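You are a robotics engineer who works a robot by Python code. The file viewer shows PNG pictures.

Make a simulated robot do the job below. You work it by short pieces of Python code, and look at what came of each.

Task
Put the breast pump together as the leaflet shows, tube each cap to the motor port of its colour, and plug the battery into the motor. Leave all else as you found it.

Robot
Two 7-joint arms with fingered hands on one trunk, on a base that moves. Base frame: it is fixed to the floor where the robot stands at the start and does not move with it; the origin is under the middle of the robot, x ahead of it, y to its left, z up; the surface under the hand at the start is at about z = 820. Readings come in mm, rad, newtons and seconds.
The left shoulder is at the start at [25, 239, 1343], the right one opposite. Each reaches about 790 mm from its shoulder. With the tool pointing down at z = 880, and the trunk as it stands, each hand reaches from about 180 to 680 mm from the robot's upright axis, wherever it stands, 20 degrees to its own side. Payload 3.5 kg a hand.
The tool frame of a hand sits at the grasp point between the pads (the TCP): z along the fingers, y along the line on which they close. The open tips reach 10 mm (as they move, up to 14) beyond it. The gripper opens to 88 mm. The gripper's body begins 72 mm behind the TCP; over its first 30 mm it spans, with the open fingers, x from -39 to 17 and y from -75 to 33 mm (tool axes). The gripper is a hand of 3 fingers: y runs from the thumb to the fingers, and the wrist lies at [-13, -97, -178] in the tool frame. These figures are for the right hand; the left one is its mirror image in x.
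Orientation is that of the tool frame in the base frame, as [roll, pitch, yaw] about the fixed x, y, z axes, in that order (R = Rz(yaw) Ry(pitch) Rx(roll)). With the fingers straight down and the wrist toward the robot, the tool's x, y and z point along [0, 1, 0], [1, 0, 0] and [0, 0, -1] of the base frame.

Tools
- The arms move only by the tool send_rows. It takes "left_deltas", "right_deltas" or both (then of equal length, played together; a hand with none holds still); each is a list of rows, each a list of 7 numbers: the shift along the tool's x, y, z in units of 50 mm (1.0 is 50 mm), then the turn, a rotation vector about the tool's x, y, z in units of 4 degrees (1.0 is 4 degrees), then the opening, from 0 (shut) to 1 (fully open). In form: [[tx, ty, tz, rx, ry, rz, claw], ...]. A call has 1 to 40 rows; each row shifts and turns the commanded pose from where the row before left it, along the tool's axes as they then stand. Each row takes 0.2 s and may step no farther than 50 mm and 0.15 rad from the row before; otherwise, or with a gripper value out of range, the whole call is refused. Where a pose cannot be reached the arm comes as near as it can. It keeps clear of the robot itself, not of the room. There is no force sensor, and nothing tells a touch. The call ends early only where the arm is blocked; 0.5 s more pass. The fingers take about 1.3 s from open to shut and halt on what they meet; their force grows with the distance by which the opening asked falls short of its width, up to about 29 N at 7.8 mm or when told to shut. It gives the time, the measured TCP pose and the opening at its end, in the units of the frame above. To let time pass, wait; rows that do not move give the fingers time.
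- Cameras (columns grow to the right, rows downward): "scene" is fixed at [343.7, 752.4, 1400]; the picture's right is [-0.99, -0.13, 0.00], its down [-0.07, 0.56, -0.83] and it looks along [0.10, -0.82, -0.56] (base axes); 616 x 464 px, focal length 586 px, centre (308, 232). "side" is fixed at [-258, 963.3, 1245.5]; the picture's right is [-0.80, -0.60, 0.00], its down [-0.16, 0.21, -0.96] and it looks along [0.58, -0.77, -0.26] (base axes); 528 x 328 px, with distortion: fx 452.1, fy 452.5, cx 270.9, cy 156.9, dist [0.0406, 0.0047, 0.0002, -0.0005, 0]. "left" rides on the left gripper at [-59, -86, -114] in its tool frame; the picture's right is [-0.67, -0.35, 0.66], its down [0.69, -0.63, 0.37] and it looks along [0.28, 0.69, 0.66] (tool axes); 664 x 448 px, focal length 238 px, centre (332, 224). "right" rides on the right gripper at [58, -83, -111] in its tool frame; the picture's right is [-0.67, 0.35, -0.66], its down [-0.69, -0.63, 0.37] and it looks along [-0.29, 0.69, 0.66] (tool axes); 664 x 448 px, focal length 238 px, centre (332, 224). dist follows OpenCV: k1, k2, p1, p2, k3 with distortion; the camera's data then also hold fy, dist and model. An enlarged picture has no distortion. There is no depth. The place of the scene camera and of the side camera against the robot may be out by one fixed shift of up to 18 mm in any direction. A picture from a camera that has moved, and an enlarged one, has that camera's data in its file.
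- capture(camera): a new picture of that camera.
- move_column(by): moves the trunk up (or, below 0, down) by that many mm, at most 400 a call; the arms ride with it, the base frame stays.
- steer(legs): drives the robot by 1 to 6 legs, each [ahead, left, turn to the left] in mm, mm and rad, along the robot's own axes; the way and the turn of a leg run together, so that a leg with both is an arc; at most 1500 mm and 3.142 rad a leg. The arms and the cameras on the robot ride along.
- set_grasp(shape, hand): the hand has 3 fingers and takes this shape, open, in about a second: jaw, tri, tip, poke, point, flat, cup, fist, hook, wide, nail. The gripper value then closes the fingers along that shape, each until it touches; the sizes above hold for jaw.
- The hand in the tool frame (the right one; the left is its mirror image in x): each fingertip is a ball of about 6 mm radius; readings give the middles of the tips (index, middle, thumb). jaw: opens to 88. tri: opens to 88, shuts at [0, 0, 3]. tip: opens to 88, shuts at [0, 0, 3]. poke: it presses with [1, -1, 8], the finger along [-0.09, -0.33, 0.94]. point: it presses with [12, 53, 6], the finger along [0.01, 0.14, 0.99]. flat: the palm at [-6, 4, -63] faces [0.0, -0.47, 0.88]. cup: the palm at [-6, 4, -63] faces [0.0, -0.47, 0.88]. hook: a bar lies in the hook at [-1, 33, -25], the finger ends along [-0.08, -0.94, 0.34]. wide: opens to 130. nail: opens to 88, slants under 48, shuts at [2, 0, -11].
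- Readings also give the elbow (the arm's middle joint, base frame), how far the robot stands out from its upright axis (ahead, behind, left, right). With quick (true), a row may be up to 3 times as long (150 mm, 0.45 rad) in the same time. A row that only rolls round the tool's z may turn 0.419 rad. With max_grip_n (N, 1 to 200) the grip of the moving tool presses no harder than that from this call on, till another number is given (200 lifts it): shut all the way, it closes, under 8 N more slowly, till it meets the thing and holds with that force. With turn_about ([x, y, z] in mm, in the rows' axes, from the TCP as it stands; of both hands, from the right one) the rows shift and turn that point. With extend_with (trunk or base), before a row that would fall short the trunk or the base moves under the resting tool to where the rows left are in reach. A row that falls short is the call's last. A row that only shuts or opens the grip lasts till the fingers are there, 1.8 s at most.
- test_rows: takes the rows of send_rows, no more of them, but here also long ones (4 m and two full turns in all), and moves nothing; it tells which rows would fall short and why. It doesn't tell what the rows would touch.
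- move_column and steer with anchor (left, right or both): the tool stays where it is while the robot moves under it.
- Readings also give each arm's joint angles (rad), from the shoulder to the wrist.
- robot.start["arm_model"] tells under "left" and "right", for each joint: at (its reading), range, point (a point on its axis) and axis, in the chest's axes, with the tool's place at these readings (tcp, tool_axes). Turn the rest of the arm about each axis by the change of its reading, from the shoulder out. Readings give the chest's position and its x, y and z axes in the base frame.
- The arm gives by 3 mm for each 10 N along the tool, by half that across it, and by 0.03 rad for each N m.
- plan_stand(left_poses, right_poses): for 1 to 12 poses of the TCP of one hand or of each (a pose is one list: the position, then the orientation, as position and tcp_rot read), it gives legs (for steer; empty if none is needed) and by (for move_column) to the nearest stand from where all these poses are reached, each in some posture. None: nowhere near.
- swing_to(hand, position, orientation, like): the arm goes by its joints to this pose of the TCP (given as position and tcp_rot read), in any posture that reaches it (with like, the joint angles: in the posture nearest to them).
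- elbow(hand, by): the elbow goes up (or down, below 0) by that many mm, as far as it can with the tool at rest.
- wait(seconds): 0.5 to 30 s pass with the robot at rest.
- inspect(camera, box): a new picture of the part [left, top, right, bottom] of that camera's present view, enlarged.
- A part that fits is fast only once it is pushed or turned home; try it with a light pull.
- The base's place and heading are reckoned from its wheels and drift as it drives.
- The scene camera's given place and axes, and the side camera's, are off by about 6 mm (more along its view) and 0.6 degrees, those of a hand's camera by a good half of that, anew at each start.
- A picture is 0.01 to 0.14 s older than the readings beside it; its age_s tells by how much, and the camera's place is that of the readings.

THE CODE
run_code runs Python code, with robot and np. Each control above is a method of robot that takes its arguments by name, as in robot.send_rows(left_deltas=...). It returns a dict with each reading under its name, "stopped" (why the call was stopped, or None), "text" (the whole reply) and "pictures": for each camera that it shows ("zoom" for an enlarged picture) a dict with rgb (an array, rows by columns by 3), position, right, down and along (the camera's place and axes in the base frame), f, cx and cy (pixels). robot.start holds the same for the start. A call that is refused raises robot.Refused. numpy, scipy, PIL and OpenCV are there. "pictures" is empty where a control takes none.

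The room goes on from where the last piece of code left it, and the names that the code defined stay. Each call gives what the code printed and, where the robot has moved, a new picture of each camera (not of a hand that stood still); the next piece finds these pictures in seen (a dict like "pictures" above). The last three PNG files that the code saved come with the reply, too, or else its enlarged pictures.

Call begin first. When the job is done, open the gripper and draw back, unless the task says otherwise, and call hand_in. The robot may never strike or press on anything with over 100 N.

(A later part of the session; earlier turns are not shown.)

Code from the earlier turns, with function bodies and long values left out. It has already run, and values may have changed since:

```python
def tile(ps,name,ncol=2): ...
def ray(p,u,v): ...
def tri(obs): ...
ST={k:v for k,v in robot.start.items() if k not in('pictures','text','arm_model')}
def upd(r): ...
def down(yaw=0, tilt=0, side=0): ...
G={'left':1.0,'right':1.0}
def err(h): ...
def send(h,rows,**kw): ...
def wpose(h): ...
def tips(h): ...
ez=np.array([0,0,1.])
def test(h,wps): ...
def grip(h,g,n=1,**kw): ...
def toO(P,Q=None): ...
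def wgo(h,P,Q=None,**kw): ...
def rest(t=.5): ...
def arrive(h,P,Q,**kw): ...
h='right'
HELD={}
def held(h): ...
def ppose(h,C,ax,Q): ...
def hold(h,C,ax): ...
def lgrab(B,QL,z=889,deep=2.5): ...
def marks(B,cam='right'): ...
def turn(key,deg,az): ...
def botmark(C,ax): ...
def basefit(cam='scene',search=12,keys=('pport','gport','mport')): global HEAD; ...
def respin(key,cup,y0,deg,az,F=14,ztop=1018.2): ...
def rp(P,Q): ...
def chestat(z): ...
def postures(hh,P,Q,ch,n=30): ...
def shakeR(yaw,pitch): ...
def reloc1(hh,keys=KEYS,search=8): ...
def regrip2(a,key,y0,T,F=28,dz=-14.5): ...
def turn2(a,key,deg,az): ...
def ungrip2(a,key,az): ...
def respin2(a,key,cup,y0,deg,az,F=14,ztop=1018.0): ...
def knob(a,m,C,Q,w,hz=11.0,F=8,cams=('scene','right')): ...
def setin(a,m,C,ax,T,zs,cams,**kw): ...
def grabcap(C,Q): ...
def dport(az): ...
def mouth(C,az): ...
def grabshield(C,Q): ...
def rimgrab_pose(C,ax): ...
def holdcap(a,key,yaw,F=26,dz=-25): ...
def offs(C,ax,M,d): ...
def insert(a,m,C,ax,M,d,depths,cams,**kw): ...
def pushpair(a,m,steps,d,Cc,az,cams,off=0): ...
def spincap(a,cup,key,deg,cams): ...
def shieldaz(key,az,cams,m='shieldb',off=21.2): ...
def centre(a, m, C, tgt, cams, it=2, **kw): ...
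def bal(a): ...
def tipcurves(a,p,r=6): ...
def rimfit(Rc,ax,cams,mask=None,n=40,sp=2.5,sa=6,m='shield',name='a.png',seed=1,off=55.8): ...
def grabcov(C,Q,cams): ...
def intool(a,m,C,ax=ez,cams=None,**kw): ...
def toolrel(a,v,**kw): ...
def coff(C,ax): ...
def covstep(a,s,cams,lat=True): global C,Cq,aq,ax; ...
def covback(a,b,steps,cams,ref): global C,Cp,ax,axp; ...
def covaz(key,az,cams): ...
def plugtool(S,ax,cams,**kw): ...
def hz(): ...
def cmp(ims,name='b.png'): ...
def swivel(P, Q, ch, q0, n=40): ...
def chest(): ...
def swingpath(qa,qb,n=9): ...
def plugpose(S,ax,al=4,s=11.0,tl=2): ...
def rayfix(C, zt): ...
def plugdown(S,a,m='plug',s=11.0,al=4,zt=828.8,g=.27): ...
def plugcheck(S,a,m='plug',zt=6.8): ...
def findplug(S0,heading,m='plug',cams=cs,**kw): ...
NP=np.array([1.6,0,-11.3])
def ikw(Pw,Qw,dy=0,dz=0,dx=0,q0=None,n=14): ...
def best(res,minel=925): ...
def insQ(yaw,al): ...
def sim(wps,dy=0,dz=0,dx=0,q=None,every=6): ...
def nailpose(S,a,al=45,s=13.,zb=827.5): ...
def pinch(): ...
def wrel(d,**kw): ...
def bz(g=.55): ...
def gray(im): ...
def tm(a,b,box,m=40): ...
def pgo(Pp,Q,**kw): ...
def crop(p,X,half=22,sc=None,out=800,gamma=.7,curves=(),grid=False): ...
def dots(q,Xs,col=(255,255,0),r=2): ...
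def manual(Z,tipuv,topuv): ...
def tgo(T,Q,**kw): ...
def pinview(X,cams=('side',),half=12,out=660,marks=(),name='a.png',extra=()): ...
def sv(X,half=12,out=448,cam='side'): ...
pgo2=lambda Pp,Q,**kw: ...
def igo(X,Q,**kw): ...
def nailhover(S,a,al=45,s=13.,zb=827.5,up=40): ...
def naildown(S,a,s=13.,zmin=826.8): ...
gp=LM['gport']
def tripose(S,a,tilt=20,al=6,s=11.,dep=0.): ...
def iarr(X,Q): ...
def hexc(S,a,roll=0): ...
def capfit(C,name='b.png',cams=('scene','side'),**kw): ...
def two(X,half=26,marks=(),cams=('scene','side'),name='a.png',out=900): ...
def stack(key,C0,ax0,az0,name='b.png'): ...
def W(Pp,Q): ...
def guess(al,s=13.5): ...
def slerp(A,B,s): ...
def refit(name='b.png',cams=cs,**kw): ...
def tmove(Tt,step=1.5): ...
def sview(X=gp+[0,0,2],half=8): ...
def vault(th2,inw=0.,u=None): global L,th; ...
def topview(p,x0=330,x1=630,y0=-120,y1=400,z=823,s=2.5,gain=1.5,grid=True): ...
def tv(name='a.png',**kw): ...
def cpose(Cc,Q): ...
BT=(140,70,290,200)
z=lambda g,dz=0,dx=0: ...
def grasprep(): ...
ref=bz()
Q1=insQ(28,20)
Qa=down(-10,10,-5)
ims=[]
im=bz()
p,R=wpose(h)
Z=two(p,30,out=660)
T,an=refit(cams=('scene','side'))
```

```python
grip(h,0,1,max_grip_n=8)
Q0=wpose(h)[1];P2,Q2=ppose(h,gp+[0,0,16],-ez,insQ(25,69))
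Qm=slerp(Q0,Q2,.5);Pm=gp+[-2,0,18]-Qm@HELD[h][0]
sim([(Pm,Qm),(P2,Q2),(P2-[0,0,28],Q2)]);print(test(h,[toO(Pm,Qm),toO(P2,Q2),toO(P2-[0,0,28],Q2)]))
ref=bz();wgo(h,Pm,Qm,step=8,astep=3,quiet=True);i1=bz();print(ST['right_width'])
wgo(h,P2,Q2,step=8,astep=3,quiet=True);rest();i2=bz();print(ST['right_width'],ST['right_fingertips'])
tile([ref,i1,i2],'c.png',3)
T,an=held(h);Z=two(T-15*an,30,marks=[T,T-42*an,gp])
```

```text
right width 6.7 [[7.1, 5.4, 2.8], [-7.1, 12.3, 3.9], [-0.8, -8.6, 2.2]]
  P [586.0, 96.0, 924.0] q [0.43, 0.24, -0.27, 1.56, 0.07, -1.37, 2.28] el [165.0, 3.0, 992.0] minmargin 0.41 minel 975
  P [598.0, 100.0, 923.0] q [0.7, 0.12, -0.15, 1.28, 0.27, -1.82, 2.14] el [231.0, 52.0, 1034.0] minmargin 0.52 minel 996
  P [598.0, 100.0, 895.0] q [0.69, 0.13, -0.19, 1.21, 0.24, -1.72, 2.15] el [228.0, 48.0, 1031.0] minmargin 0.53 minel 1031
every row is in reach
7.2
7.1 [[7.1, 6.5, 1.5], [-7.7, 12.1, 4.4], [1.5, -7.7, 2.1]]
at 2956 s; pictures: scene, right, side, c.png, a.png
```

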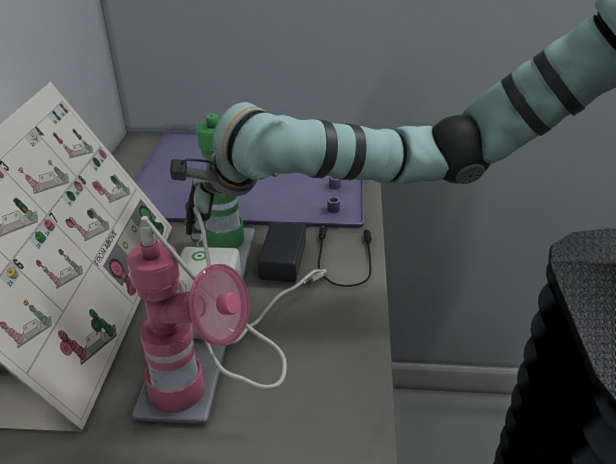

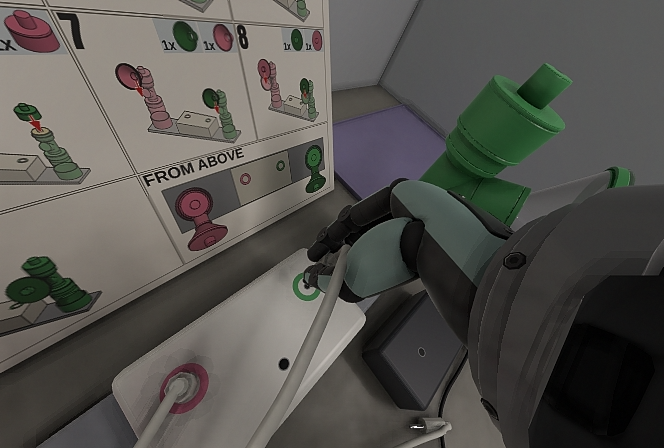

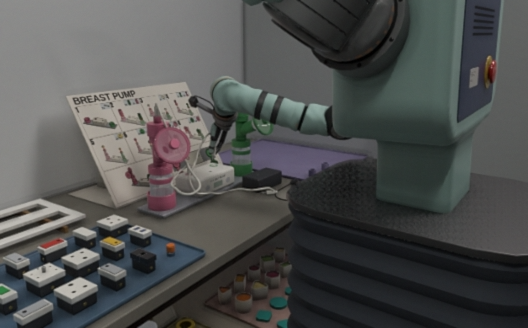

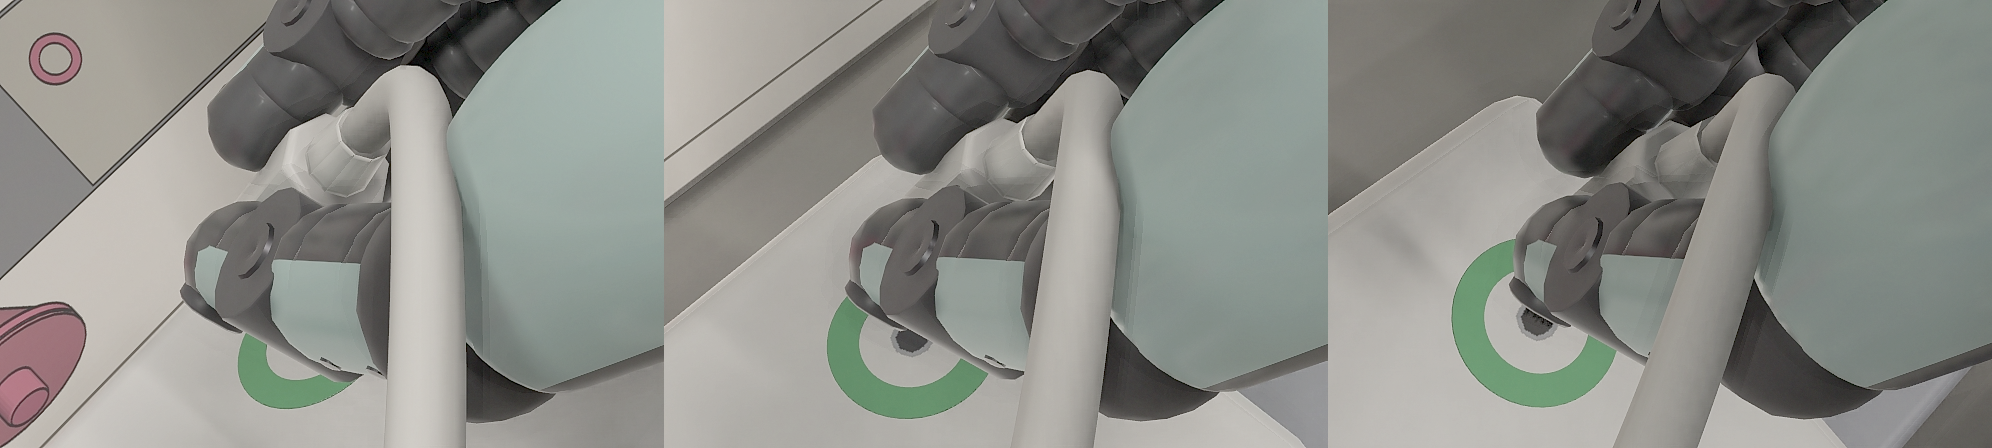

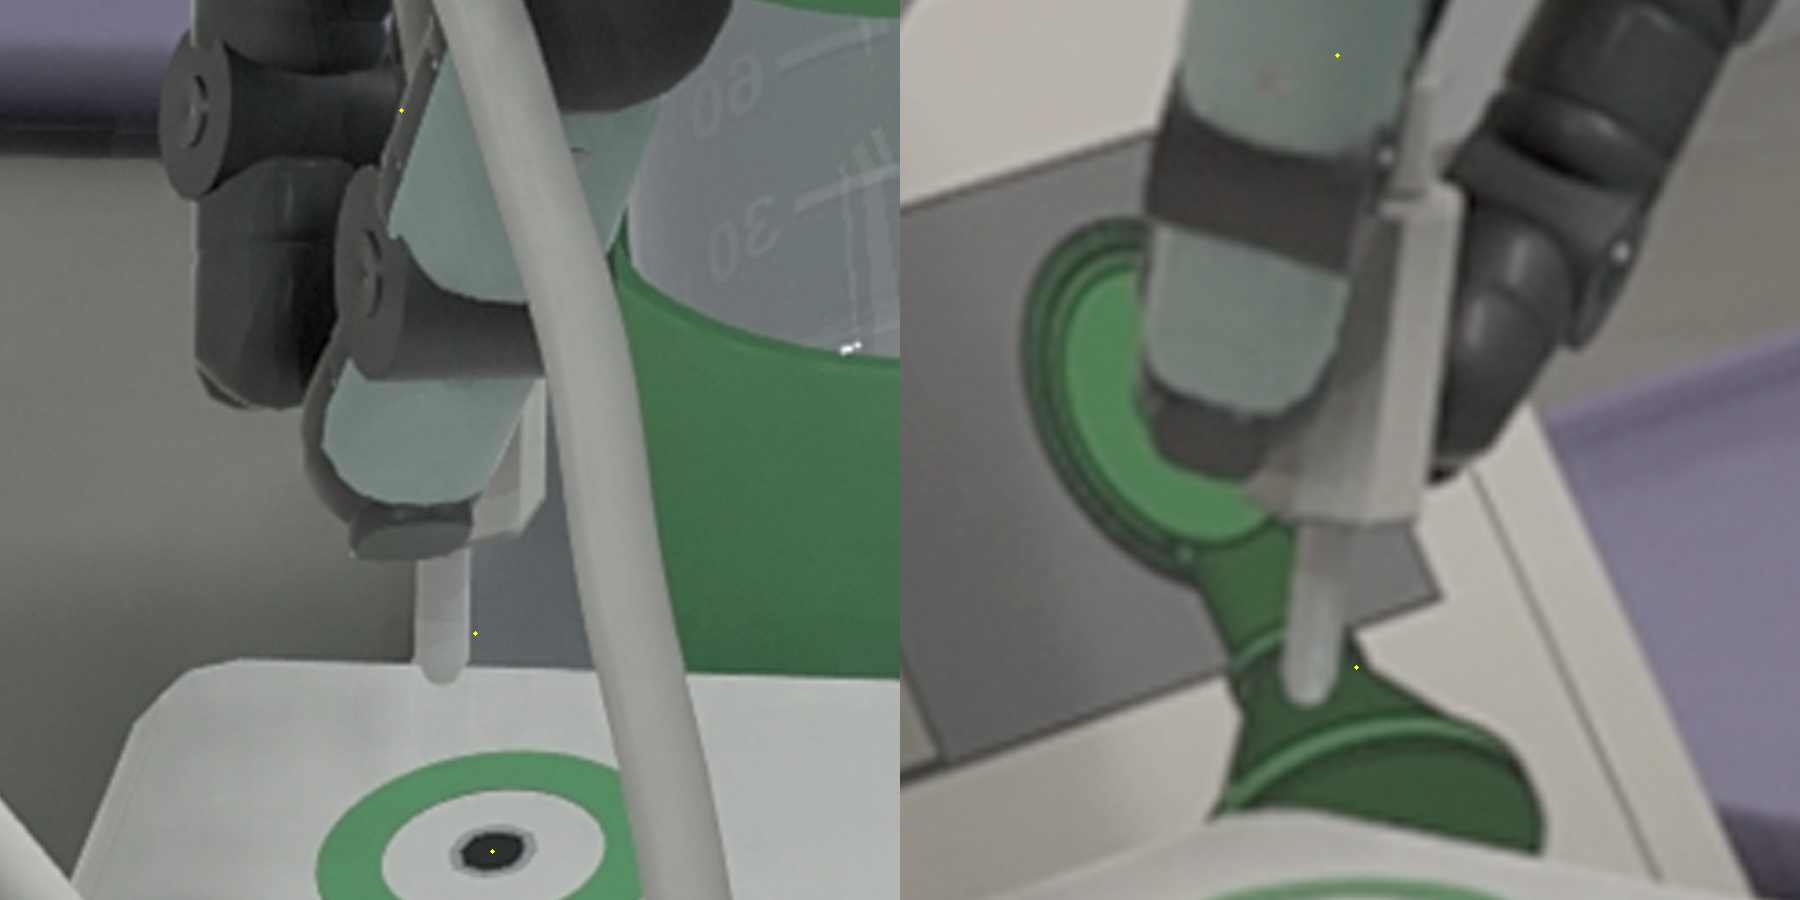

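```python
def pinax(Z,tipuv,lineuv):
    T,e=tri([(q,*uv) for q,uv in zip(Z,tipuv)]);ns=[]
    for q,a_,b_ in zip(Z,tipuv,lineuv):
        n=np.cross(ray(q,*a_)[1],ray(q,*b_)[1]);ns.append(n/np.linalg.norm(n))
    ax=np.cross(*ns);ax/=np.linalg.norm(ax);ax*=-np.sign(ax[2]);p,R=wpose(h)
    print('tip',T,e,'tilt',np.degrees(np.arcsin(ax[:2])),'tool',R.T@(T-p),R.T@ax);return T,ax
T,an=pinax(Z,[(442,660),(406,682)],[(443,520),(428,520)])
hold(h,T,an)
P2,Q2=tgo(gp+[0,0,5.5],wpose(h)[1],step=4);rest()
T,an=held(h);print(ST['right_width'],T);Z=two(gp+[0,0,12],20,marks=[T,gp])
```

```text
tip [598.61 100.29 898.6 ] [0.22 0.22] tilt [4.51 8.46] tool [-8.    1.87 25.44] [-0.22 -0.03  0.98]
6.8 [597.8   97.72 887.98]
at 2963 s; pictures: scene, right, side, a.png
```

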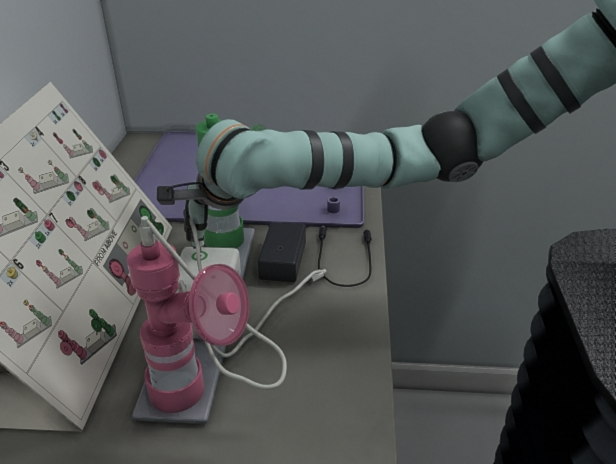

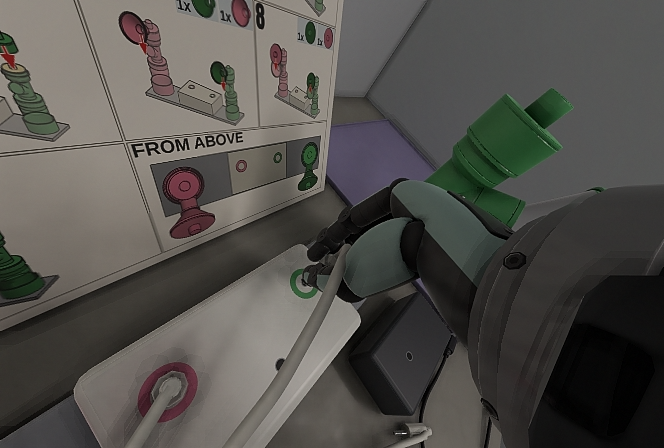

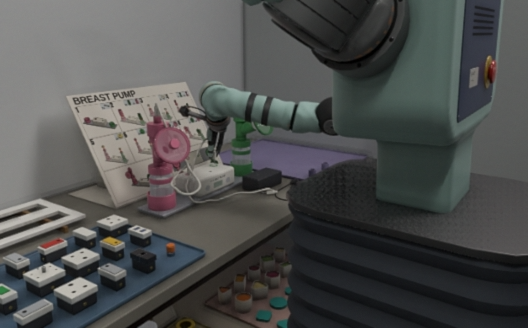

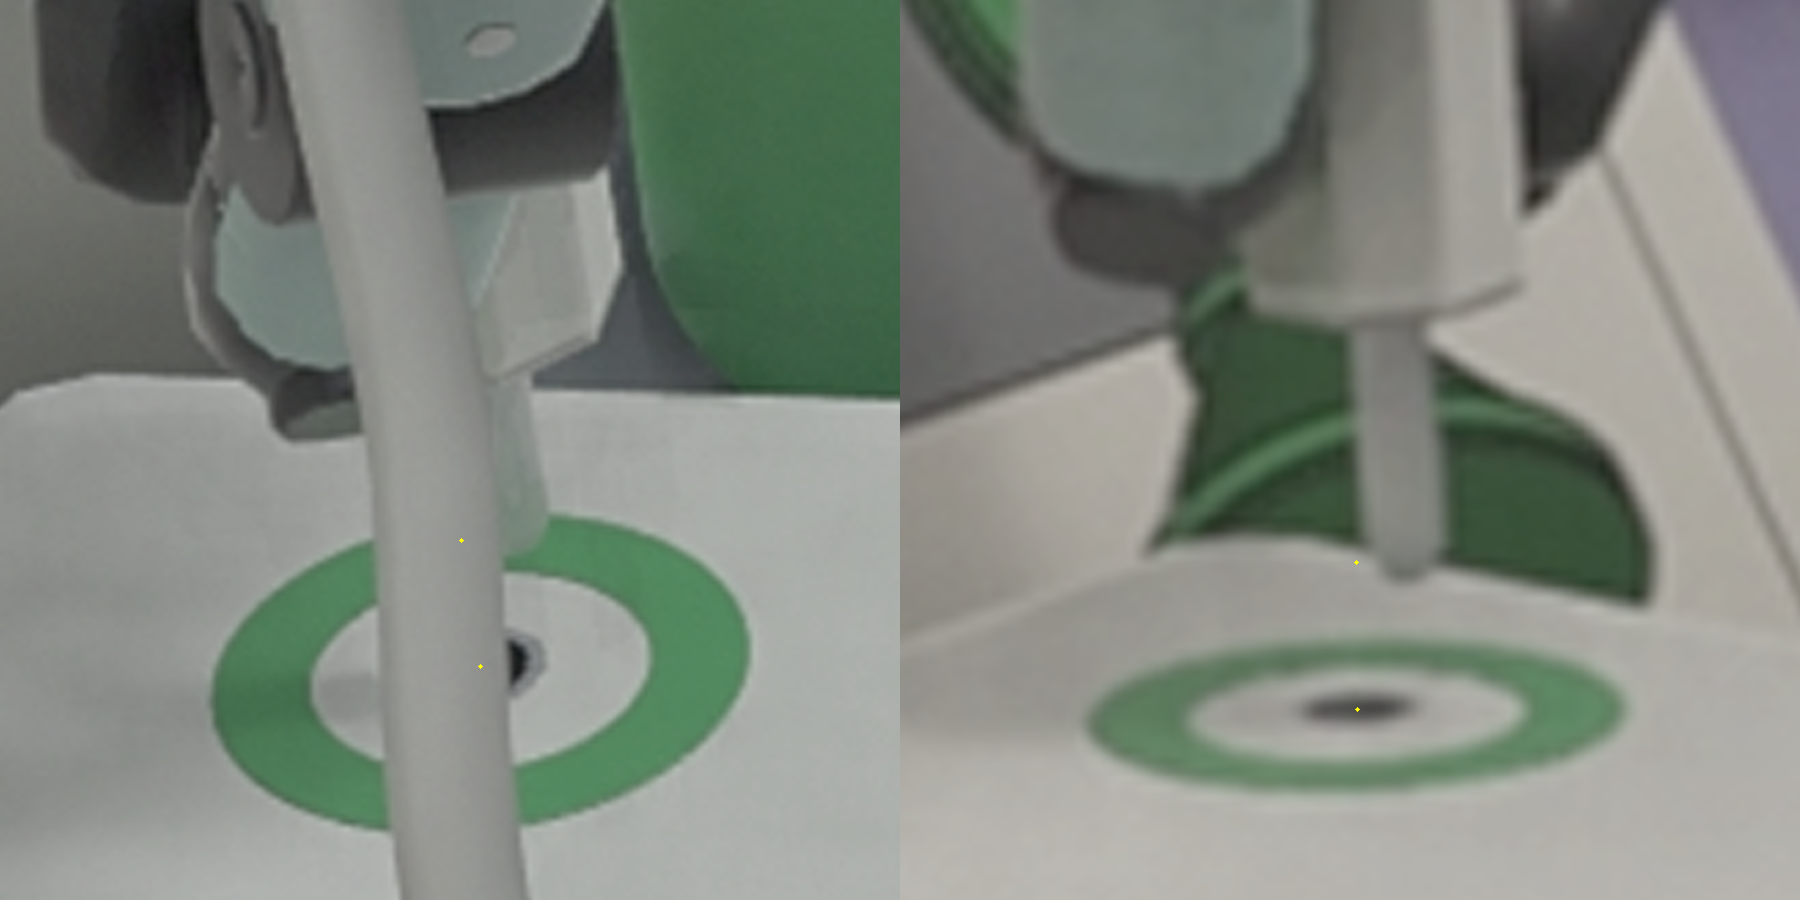

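```python
T,an=pinax(Z,[(511,518),(505,542)],[(490,380),(491,330)])
hold(h,T,an);d=gp+[0,0,4]-T;print(d);wrel(d,step=2.5)
print(ST['right_width']);Z=two(gp+[0,0,8],14,marks=[gp+[0,0,4],gp])
```

```text
tip [595.52  97.07 889.1 ] [0.12 0.12] tilt [ 0.58 -3.42] tool [-10.04   1.53  23.83] [-0.23  0.03  0.97]
[ 2.06  1.07 -3.79]
6.8
at 2964 s; pictures: scene, right, side, a.png
```

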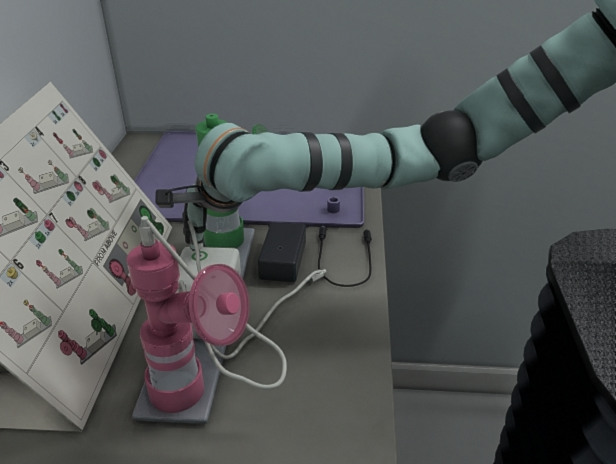

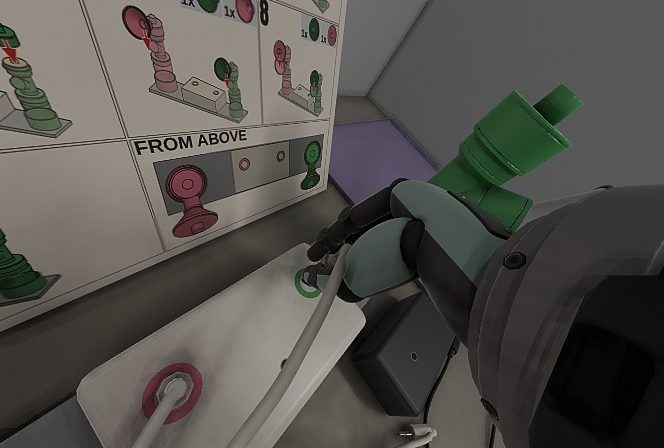

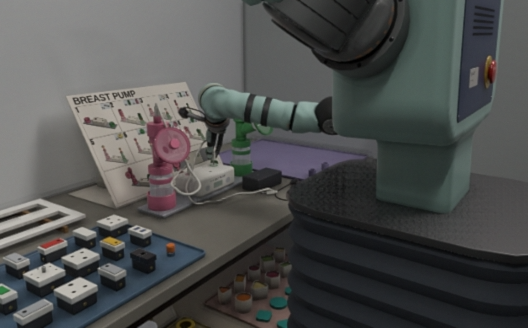

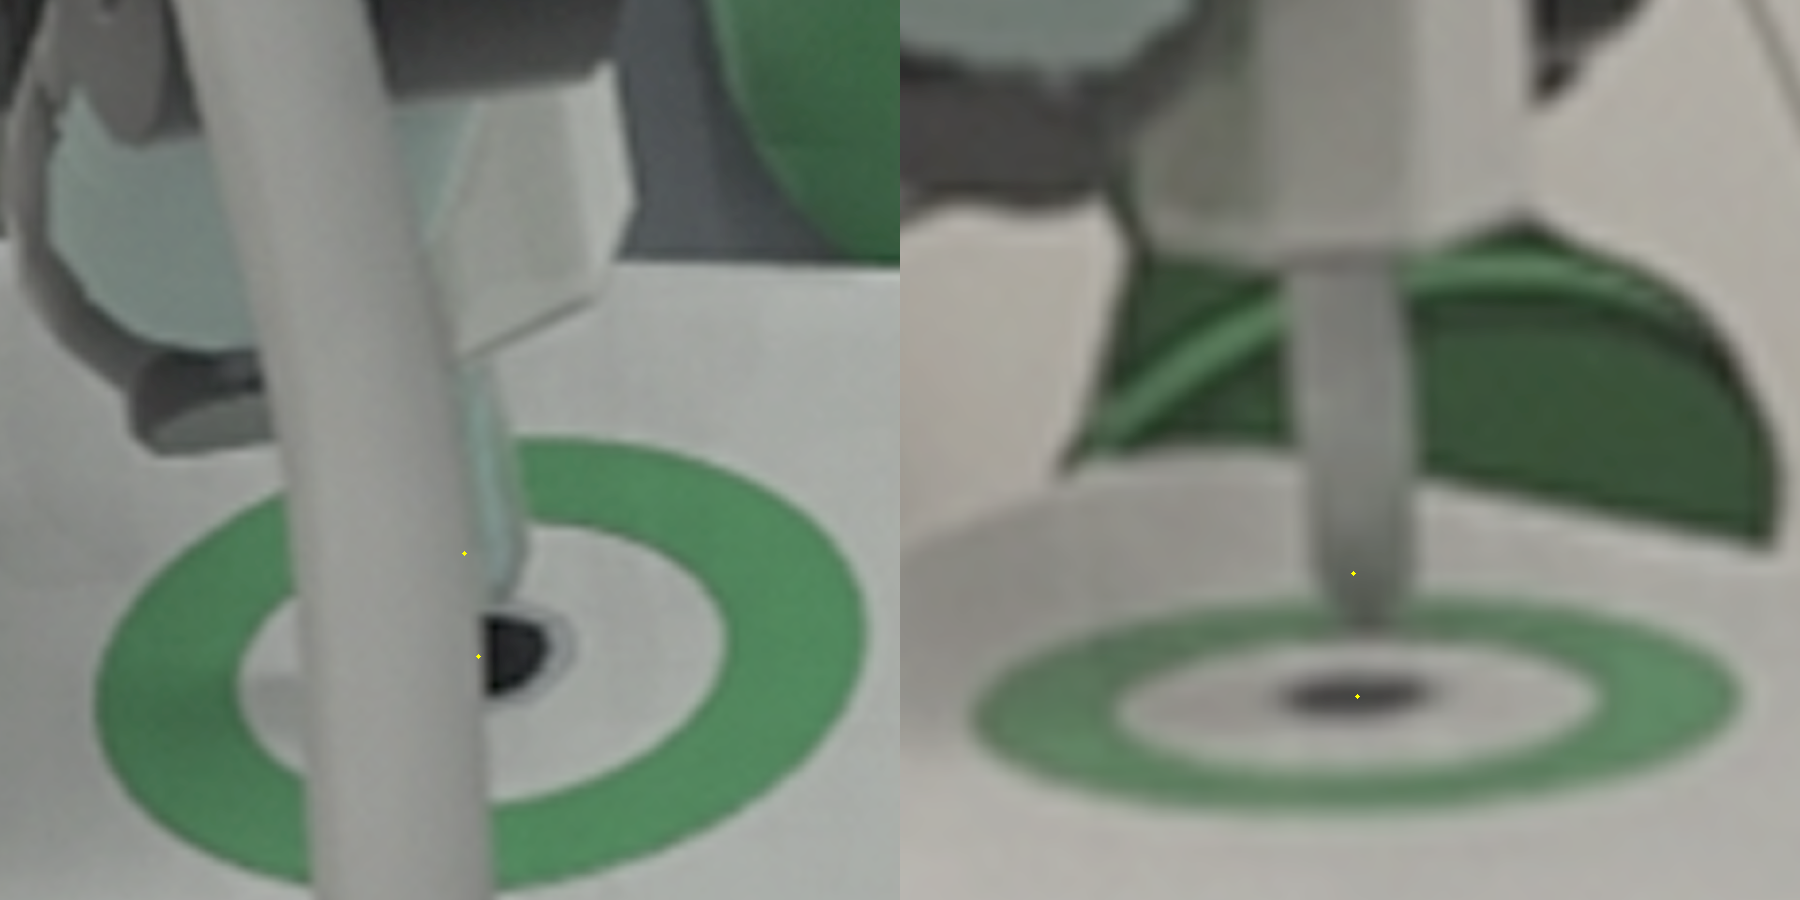

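```python
e0=err(h)[0];ims=[]
wrel([.2,.1,0],step=2)
for i in range(6):
    wrel([0,0,-2],step=2);d=err(h)[0]-e0;print(i,d,ST['right_width']);ims.append(sv(gp+[0,0,12],18,out=500))
    if d[2]>3: break
tile(ims,'a.png',3)
```

```text
0 [1.3 1.2 0.1] 6.8
1 [ 0.9  1.2 -0.5] 6.8
2 [1.7 1.8 1.1] 6.7
3 [ 1.9 -0.2  0.4] 5.0
4 [2.  0.7 2.8] 5.2
5 [0.1 0.2 1.1] 5.1
at 2972 s; pictures: scene, right, side, a.png
```

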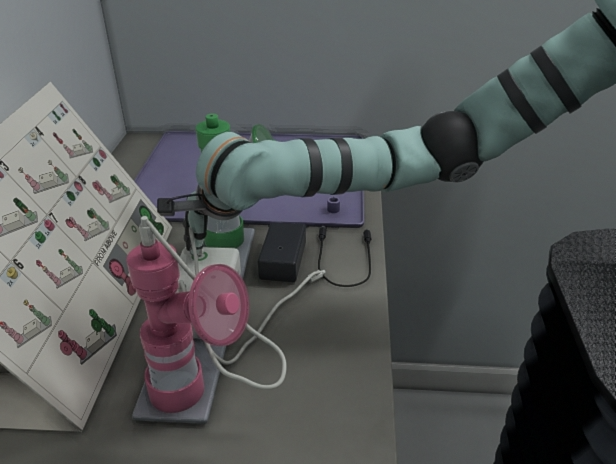

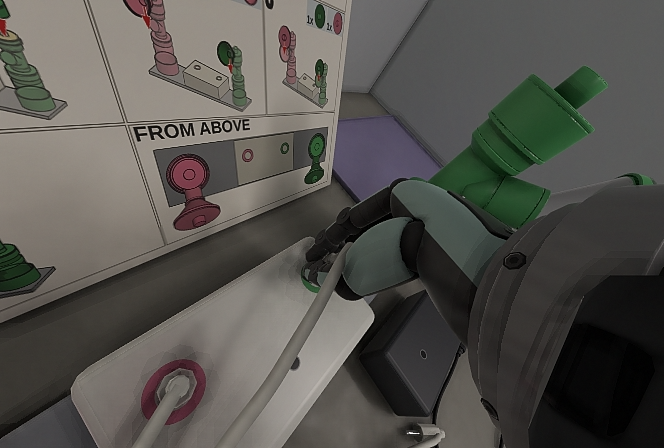

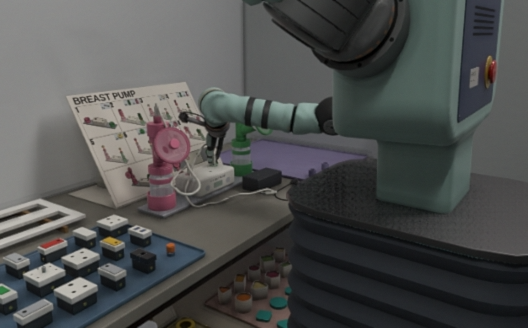

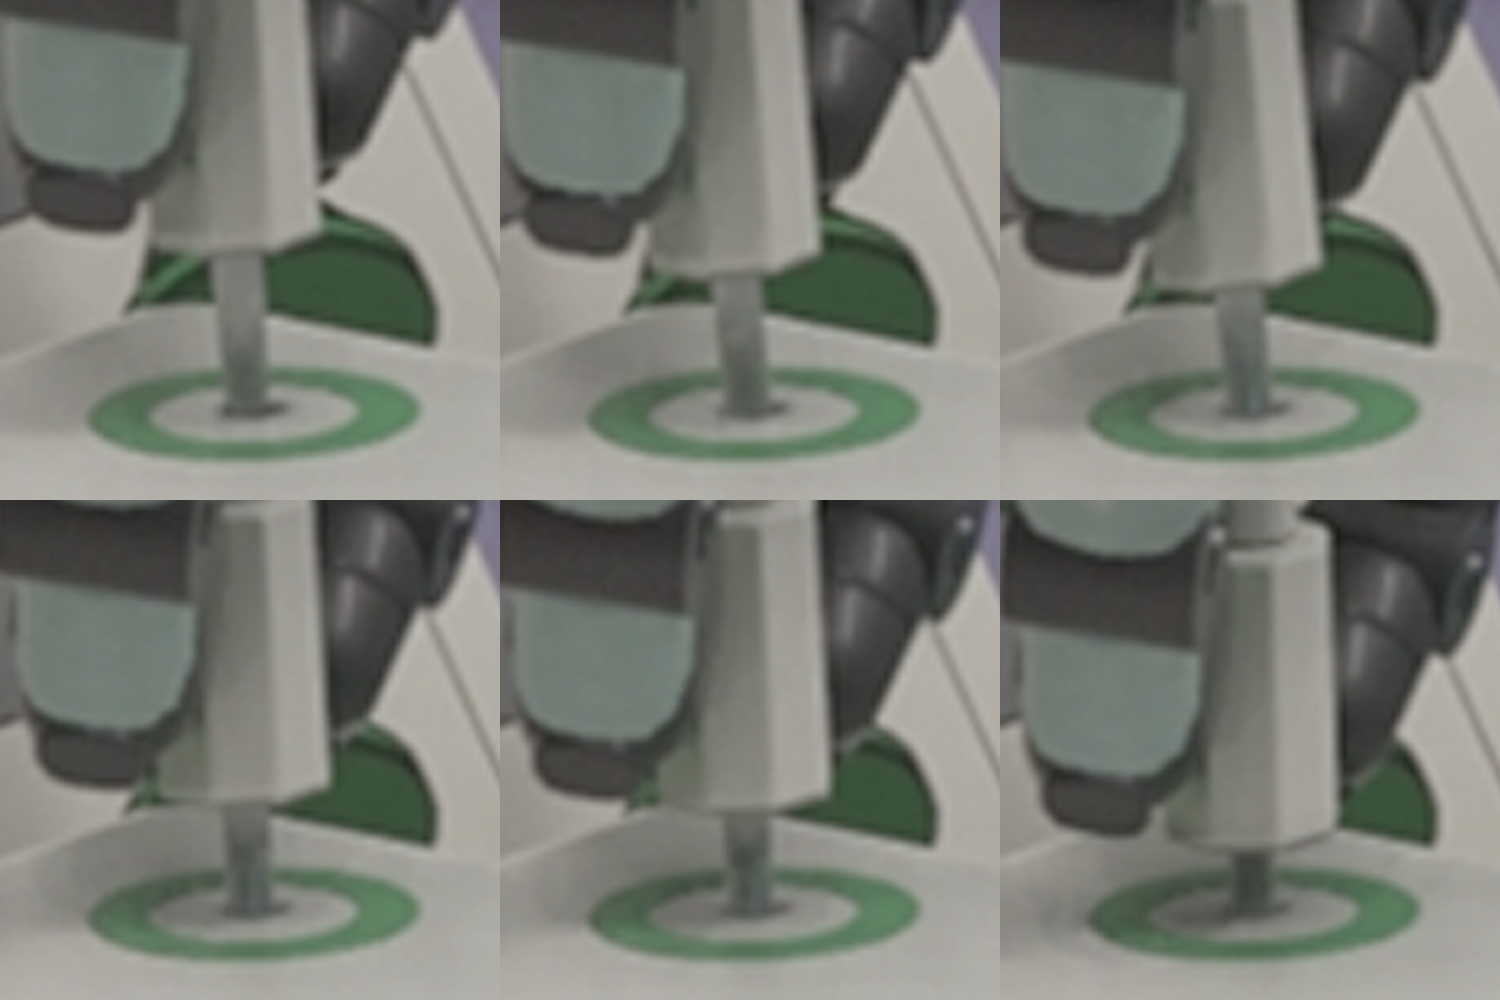

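```python
ims=[]
for i in range(6):
    wrel([0,0,-1.5],step=2);d=err(h)[0]-e0;print(i,d,ST['right_width'],np.round(tips(h)[:,2],1));ims.append(sv(gp+[0,0,12],18,out=500))
    if d[2]>4.5 or tips(h)[:,2].min()<888.5: break
tile(ims,'a.png',3)
```

```text
0 [0.5 0.3 2.1] 5.1 [898.4 894.8 896.9]
1 [1.7 0.7 3.3] 5.2 [898.1 894.5 896.5]
2 [ 0.2 -0.6  2.9] 5.5 [896.2 892.6 895.2]
3 [0.7 0.4 4.2] 5.5 [896.  892.5 895.6]
4 [1.1 1.2 4. ] 5.6 [894.3 890.8 893.9]
5 [ 1.4 -1.   3.3] 5.6 [892.1 888.6 891.7]
at 2978 s; pictures: scene, right, side, a.png
```

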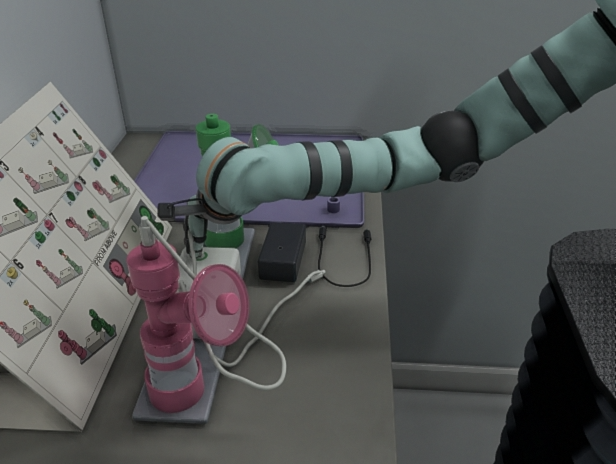

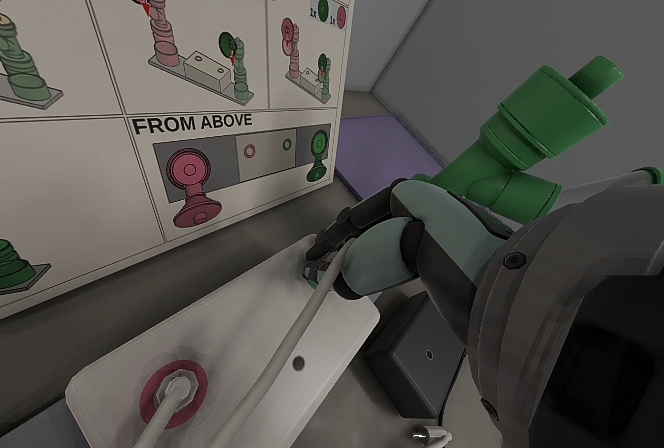

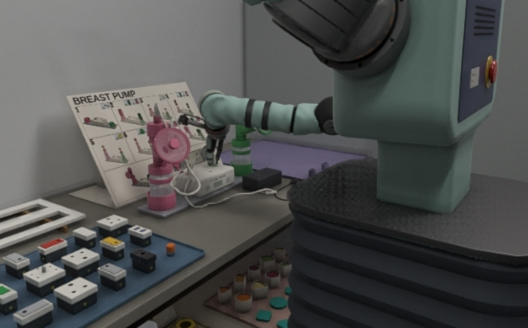

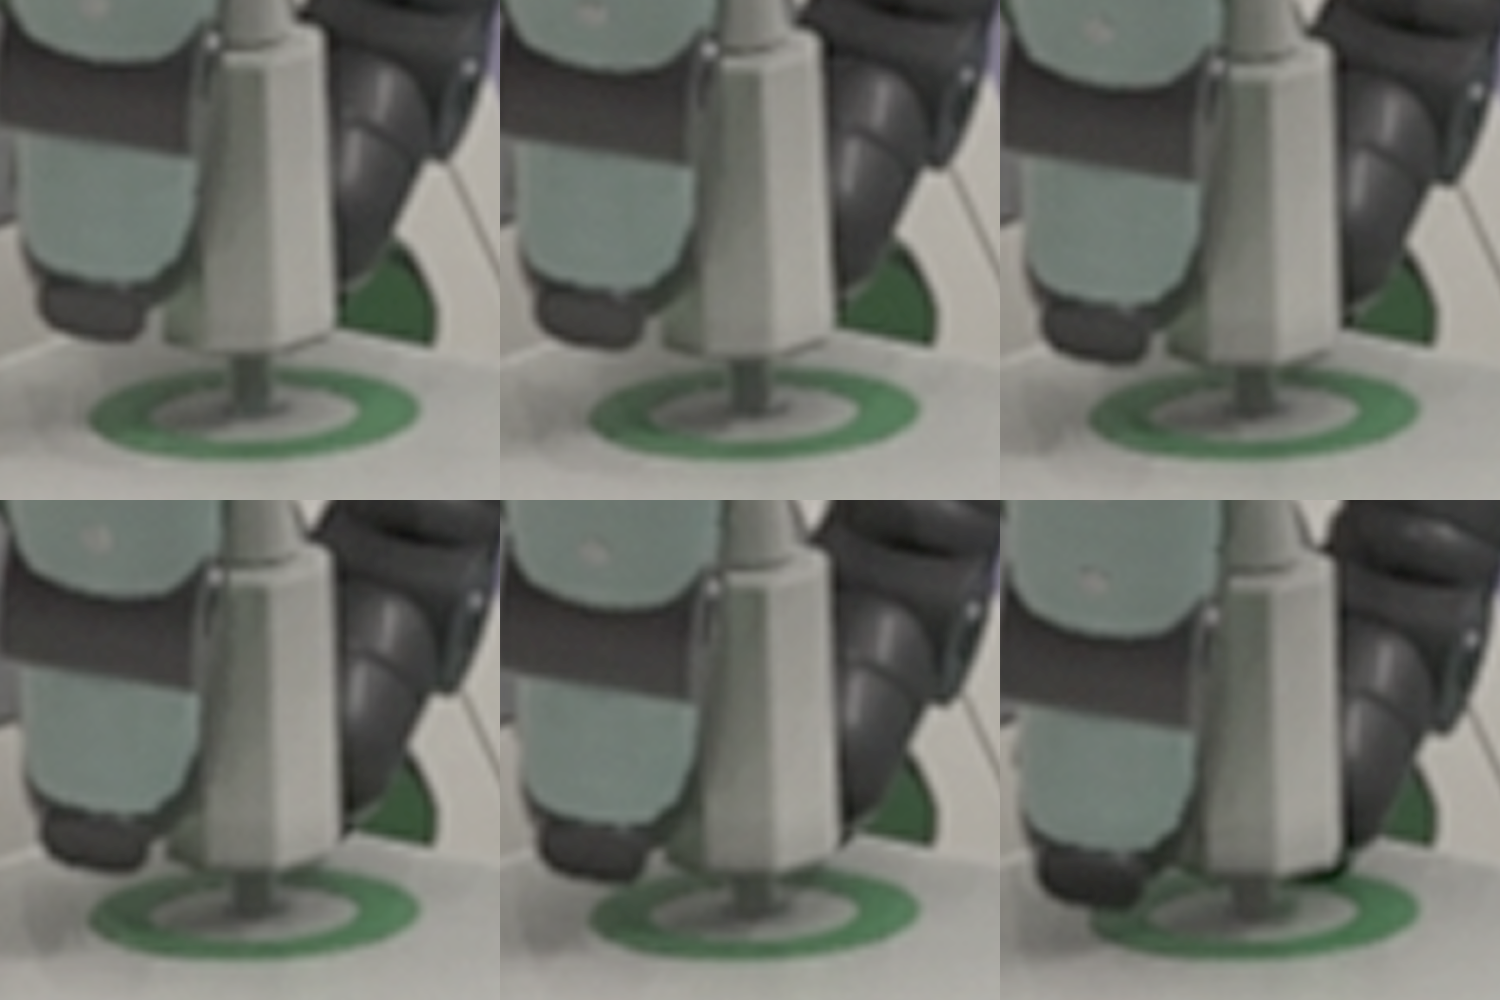

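```python
wrel([0,0,3],step=1.5)
send(h,[[0,0,0,0,0,0,g] for g in (.04,.1,.17,.24,.3,.3)]);G[h]=.3;rest(1)
i0=sv(gp+[0,0,20],40,out=600)
wrel([0,0,15],step=3);i1=sv(gp+[0,0,20],40,out=600)
wrel([0,0,35],step=5);rest(1);i2=sv(gp+[0,0,20],40,out=600)
tile([i0,i1,i2],'a.png',3)
```

```text
at 2989 s; pictures: scene, right, side, a.png
```

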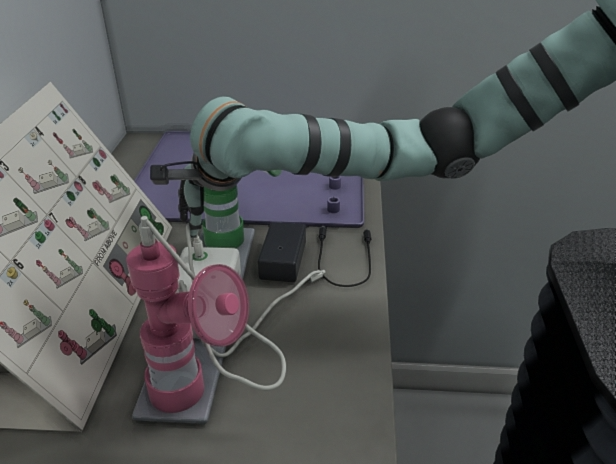

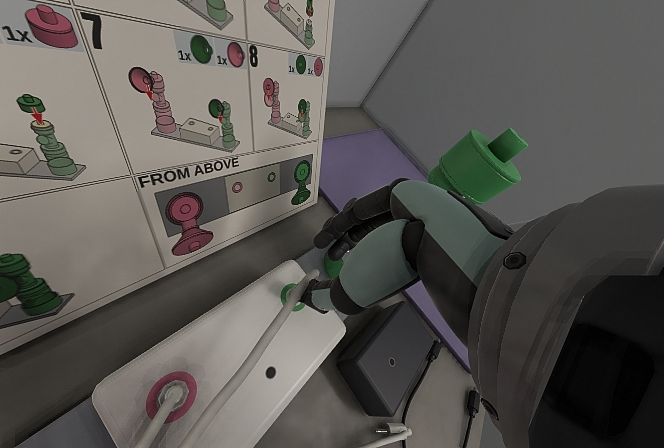

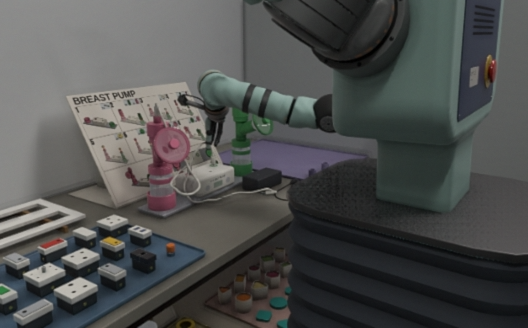

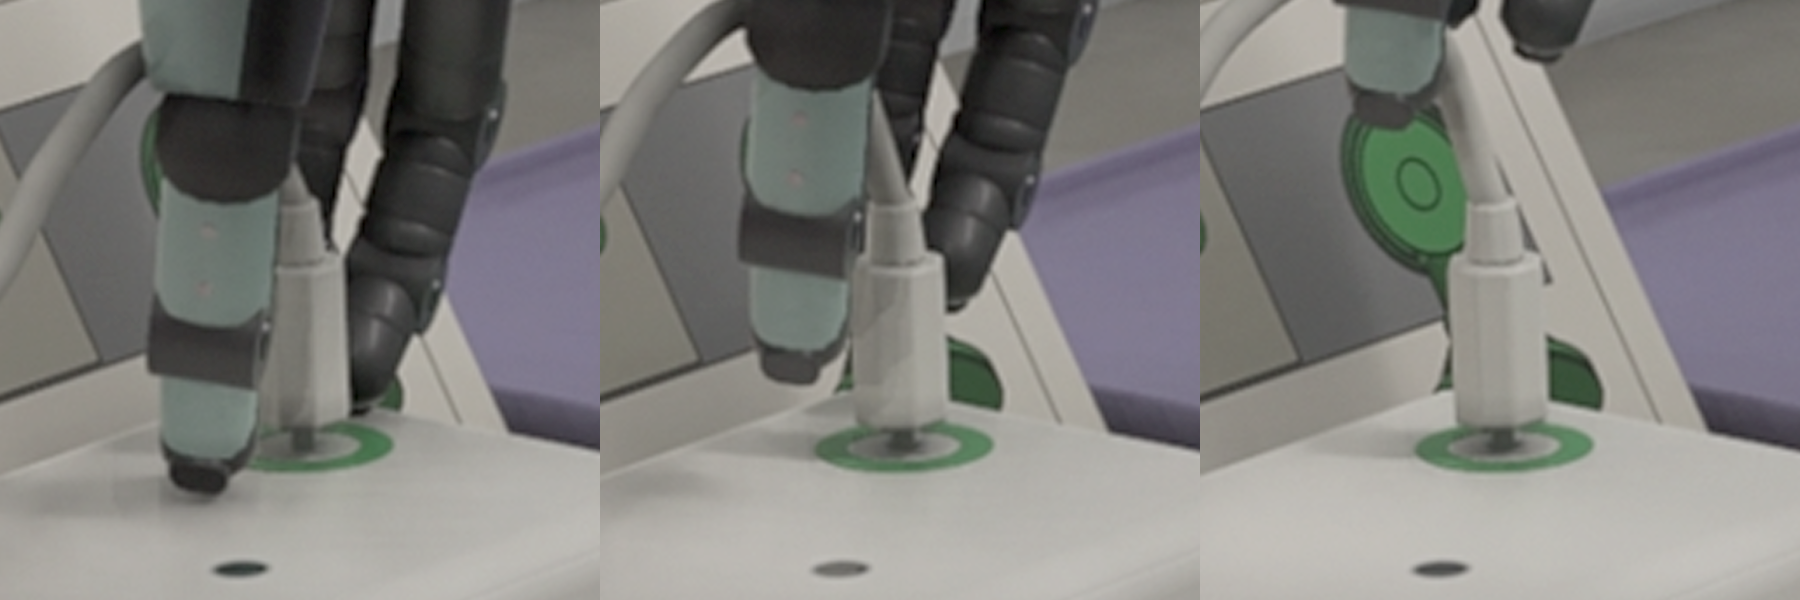

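```python
Qi=insQ(22,48)
wrel([-5,0,20],step=6)
wgo(h,np.array([560,90,955.])-Qi@NP,Qi,step=10,astep=3,quiet=True)
upd(robot.set_grasp(shape='nail',hand=h));G[h]=1.0;grip(h,.27,1)
arrive(h,np.array([570,87,912.])-Qi@NP,Qi,step=8)
Z=two(gp+[-10,0,25],45);print(pinch(),ST['right_joint angles'])
```

```text
right width 24.4 [[2.0, 17.0, -10.7], [-6.9, -2.8, -40.4], [1.1, -18.8, -10.9]]
right arrived [575.56  89.54 902.3 ] off [-0.35  0.15 -0.23] [-0.13  0.14  0.09] elb [172.8, -19.7, 1002.8]
[570.18  87.64 911.22] [0.463, 0.323, -0.442, 1.534, 0.105, -1.531, 2.525]
at 2999 s; pictures: scene, right, side, a.png
```

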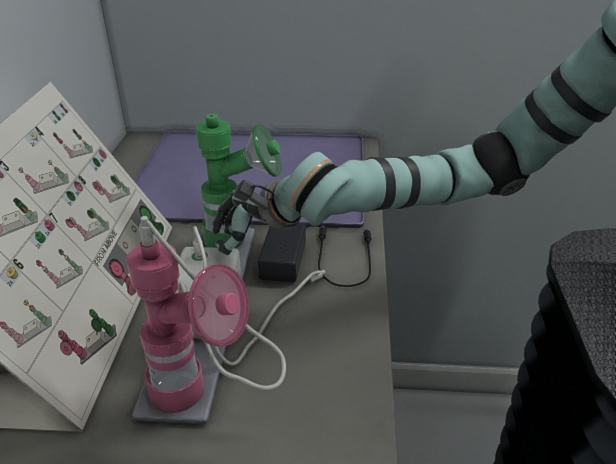

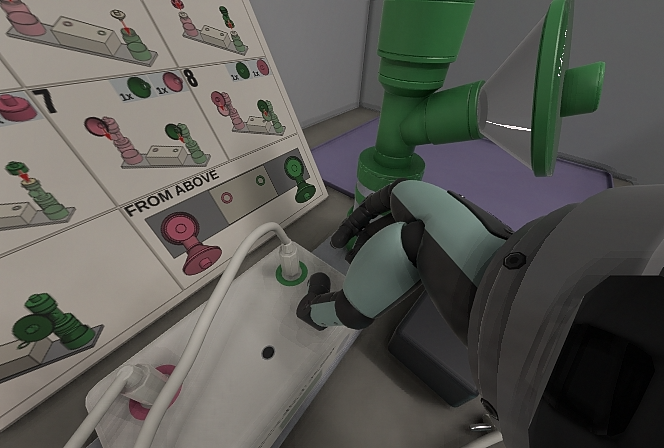

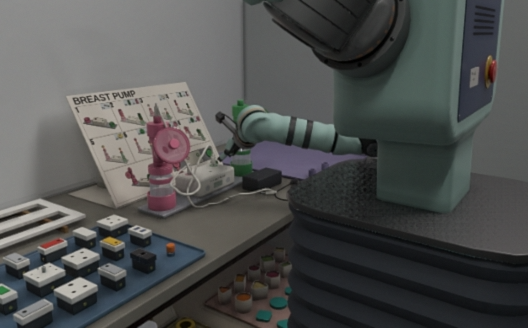

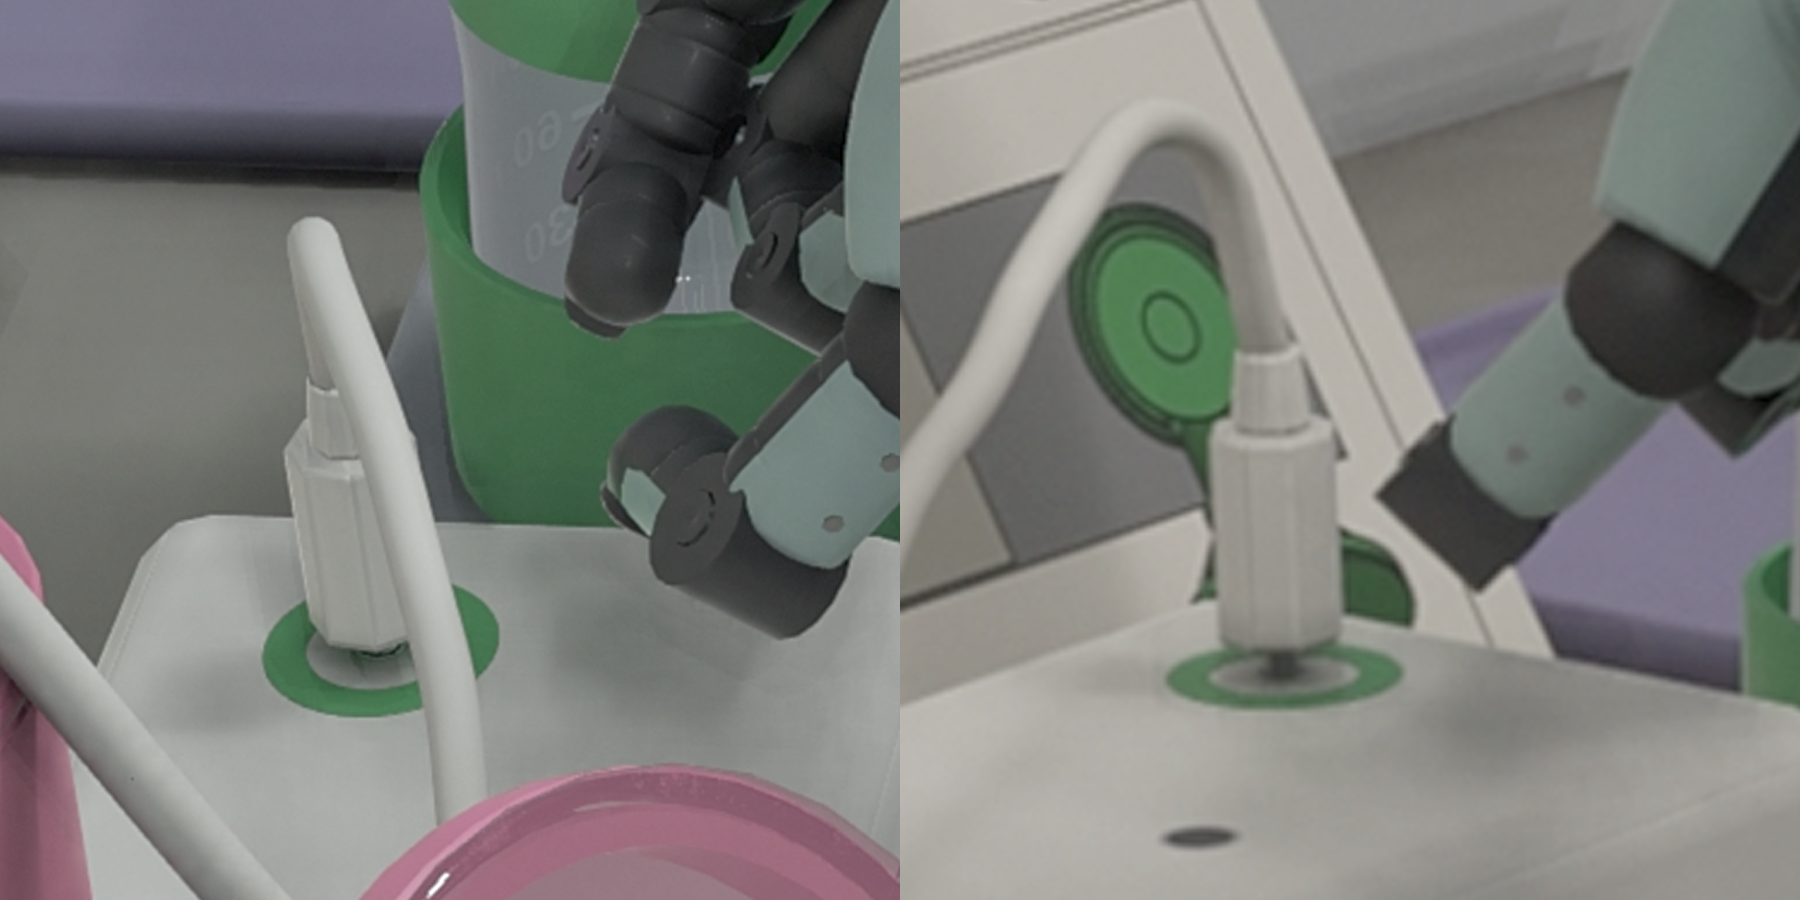

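```python
wgo(h,np.array([578,91,902.])-Qi@NP,Qi,step=6,quiet=True)
arrive(h,np.array([596.6,98.3,901.])-Qi@NP,Qi,step=4)
print(pinch(),tips(h));Z=two(gp+[0,0,18],28,out=660);tile([Z[0],Z[1],bz()],'a.png',3)
```

```text
right arrived [601.06  99.73 891.5 ] off [-1.44 -0.96 -0.03] [ 0.39 -0.21  0.06] elb [196.1, -4.3, 1013.9]
[595.63  97.75 900.37] [[603.29  80.84 900.35]
 [570.11  90.07 916.73]
 [587.97 114.66 900.39]]
at 3003 s; pictures: scene, right, side, a.png
```

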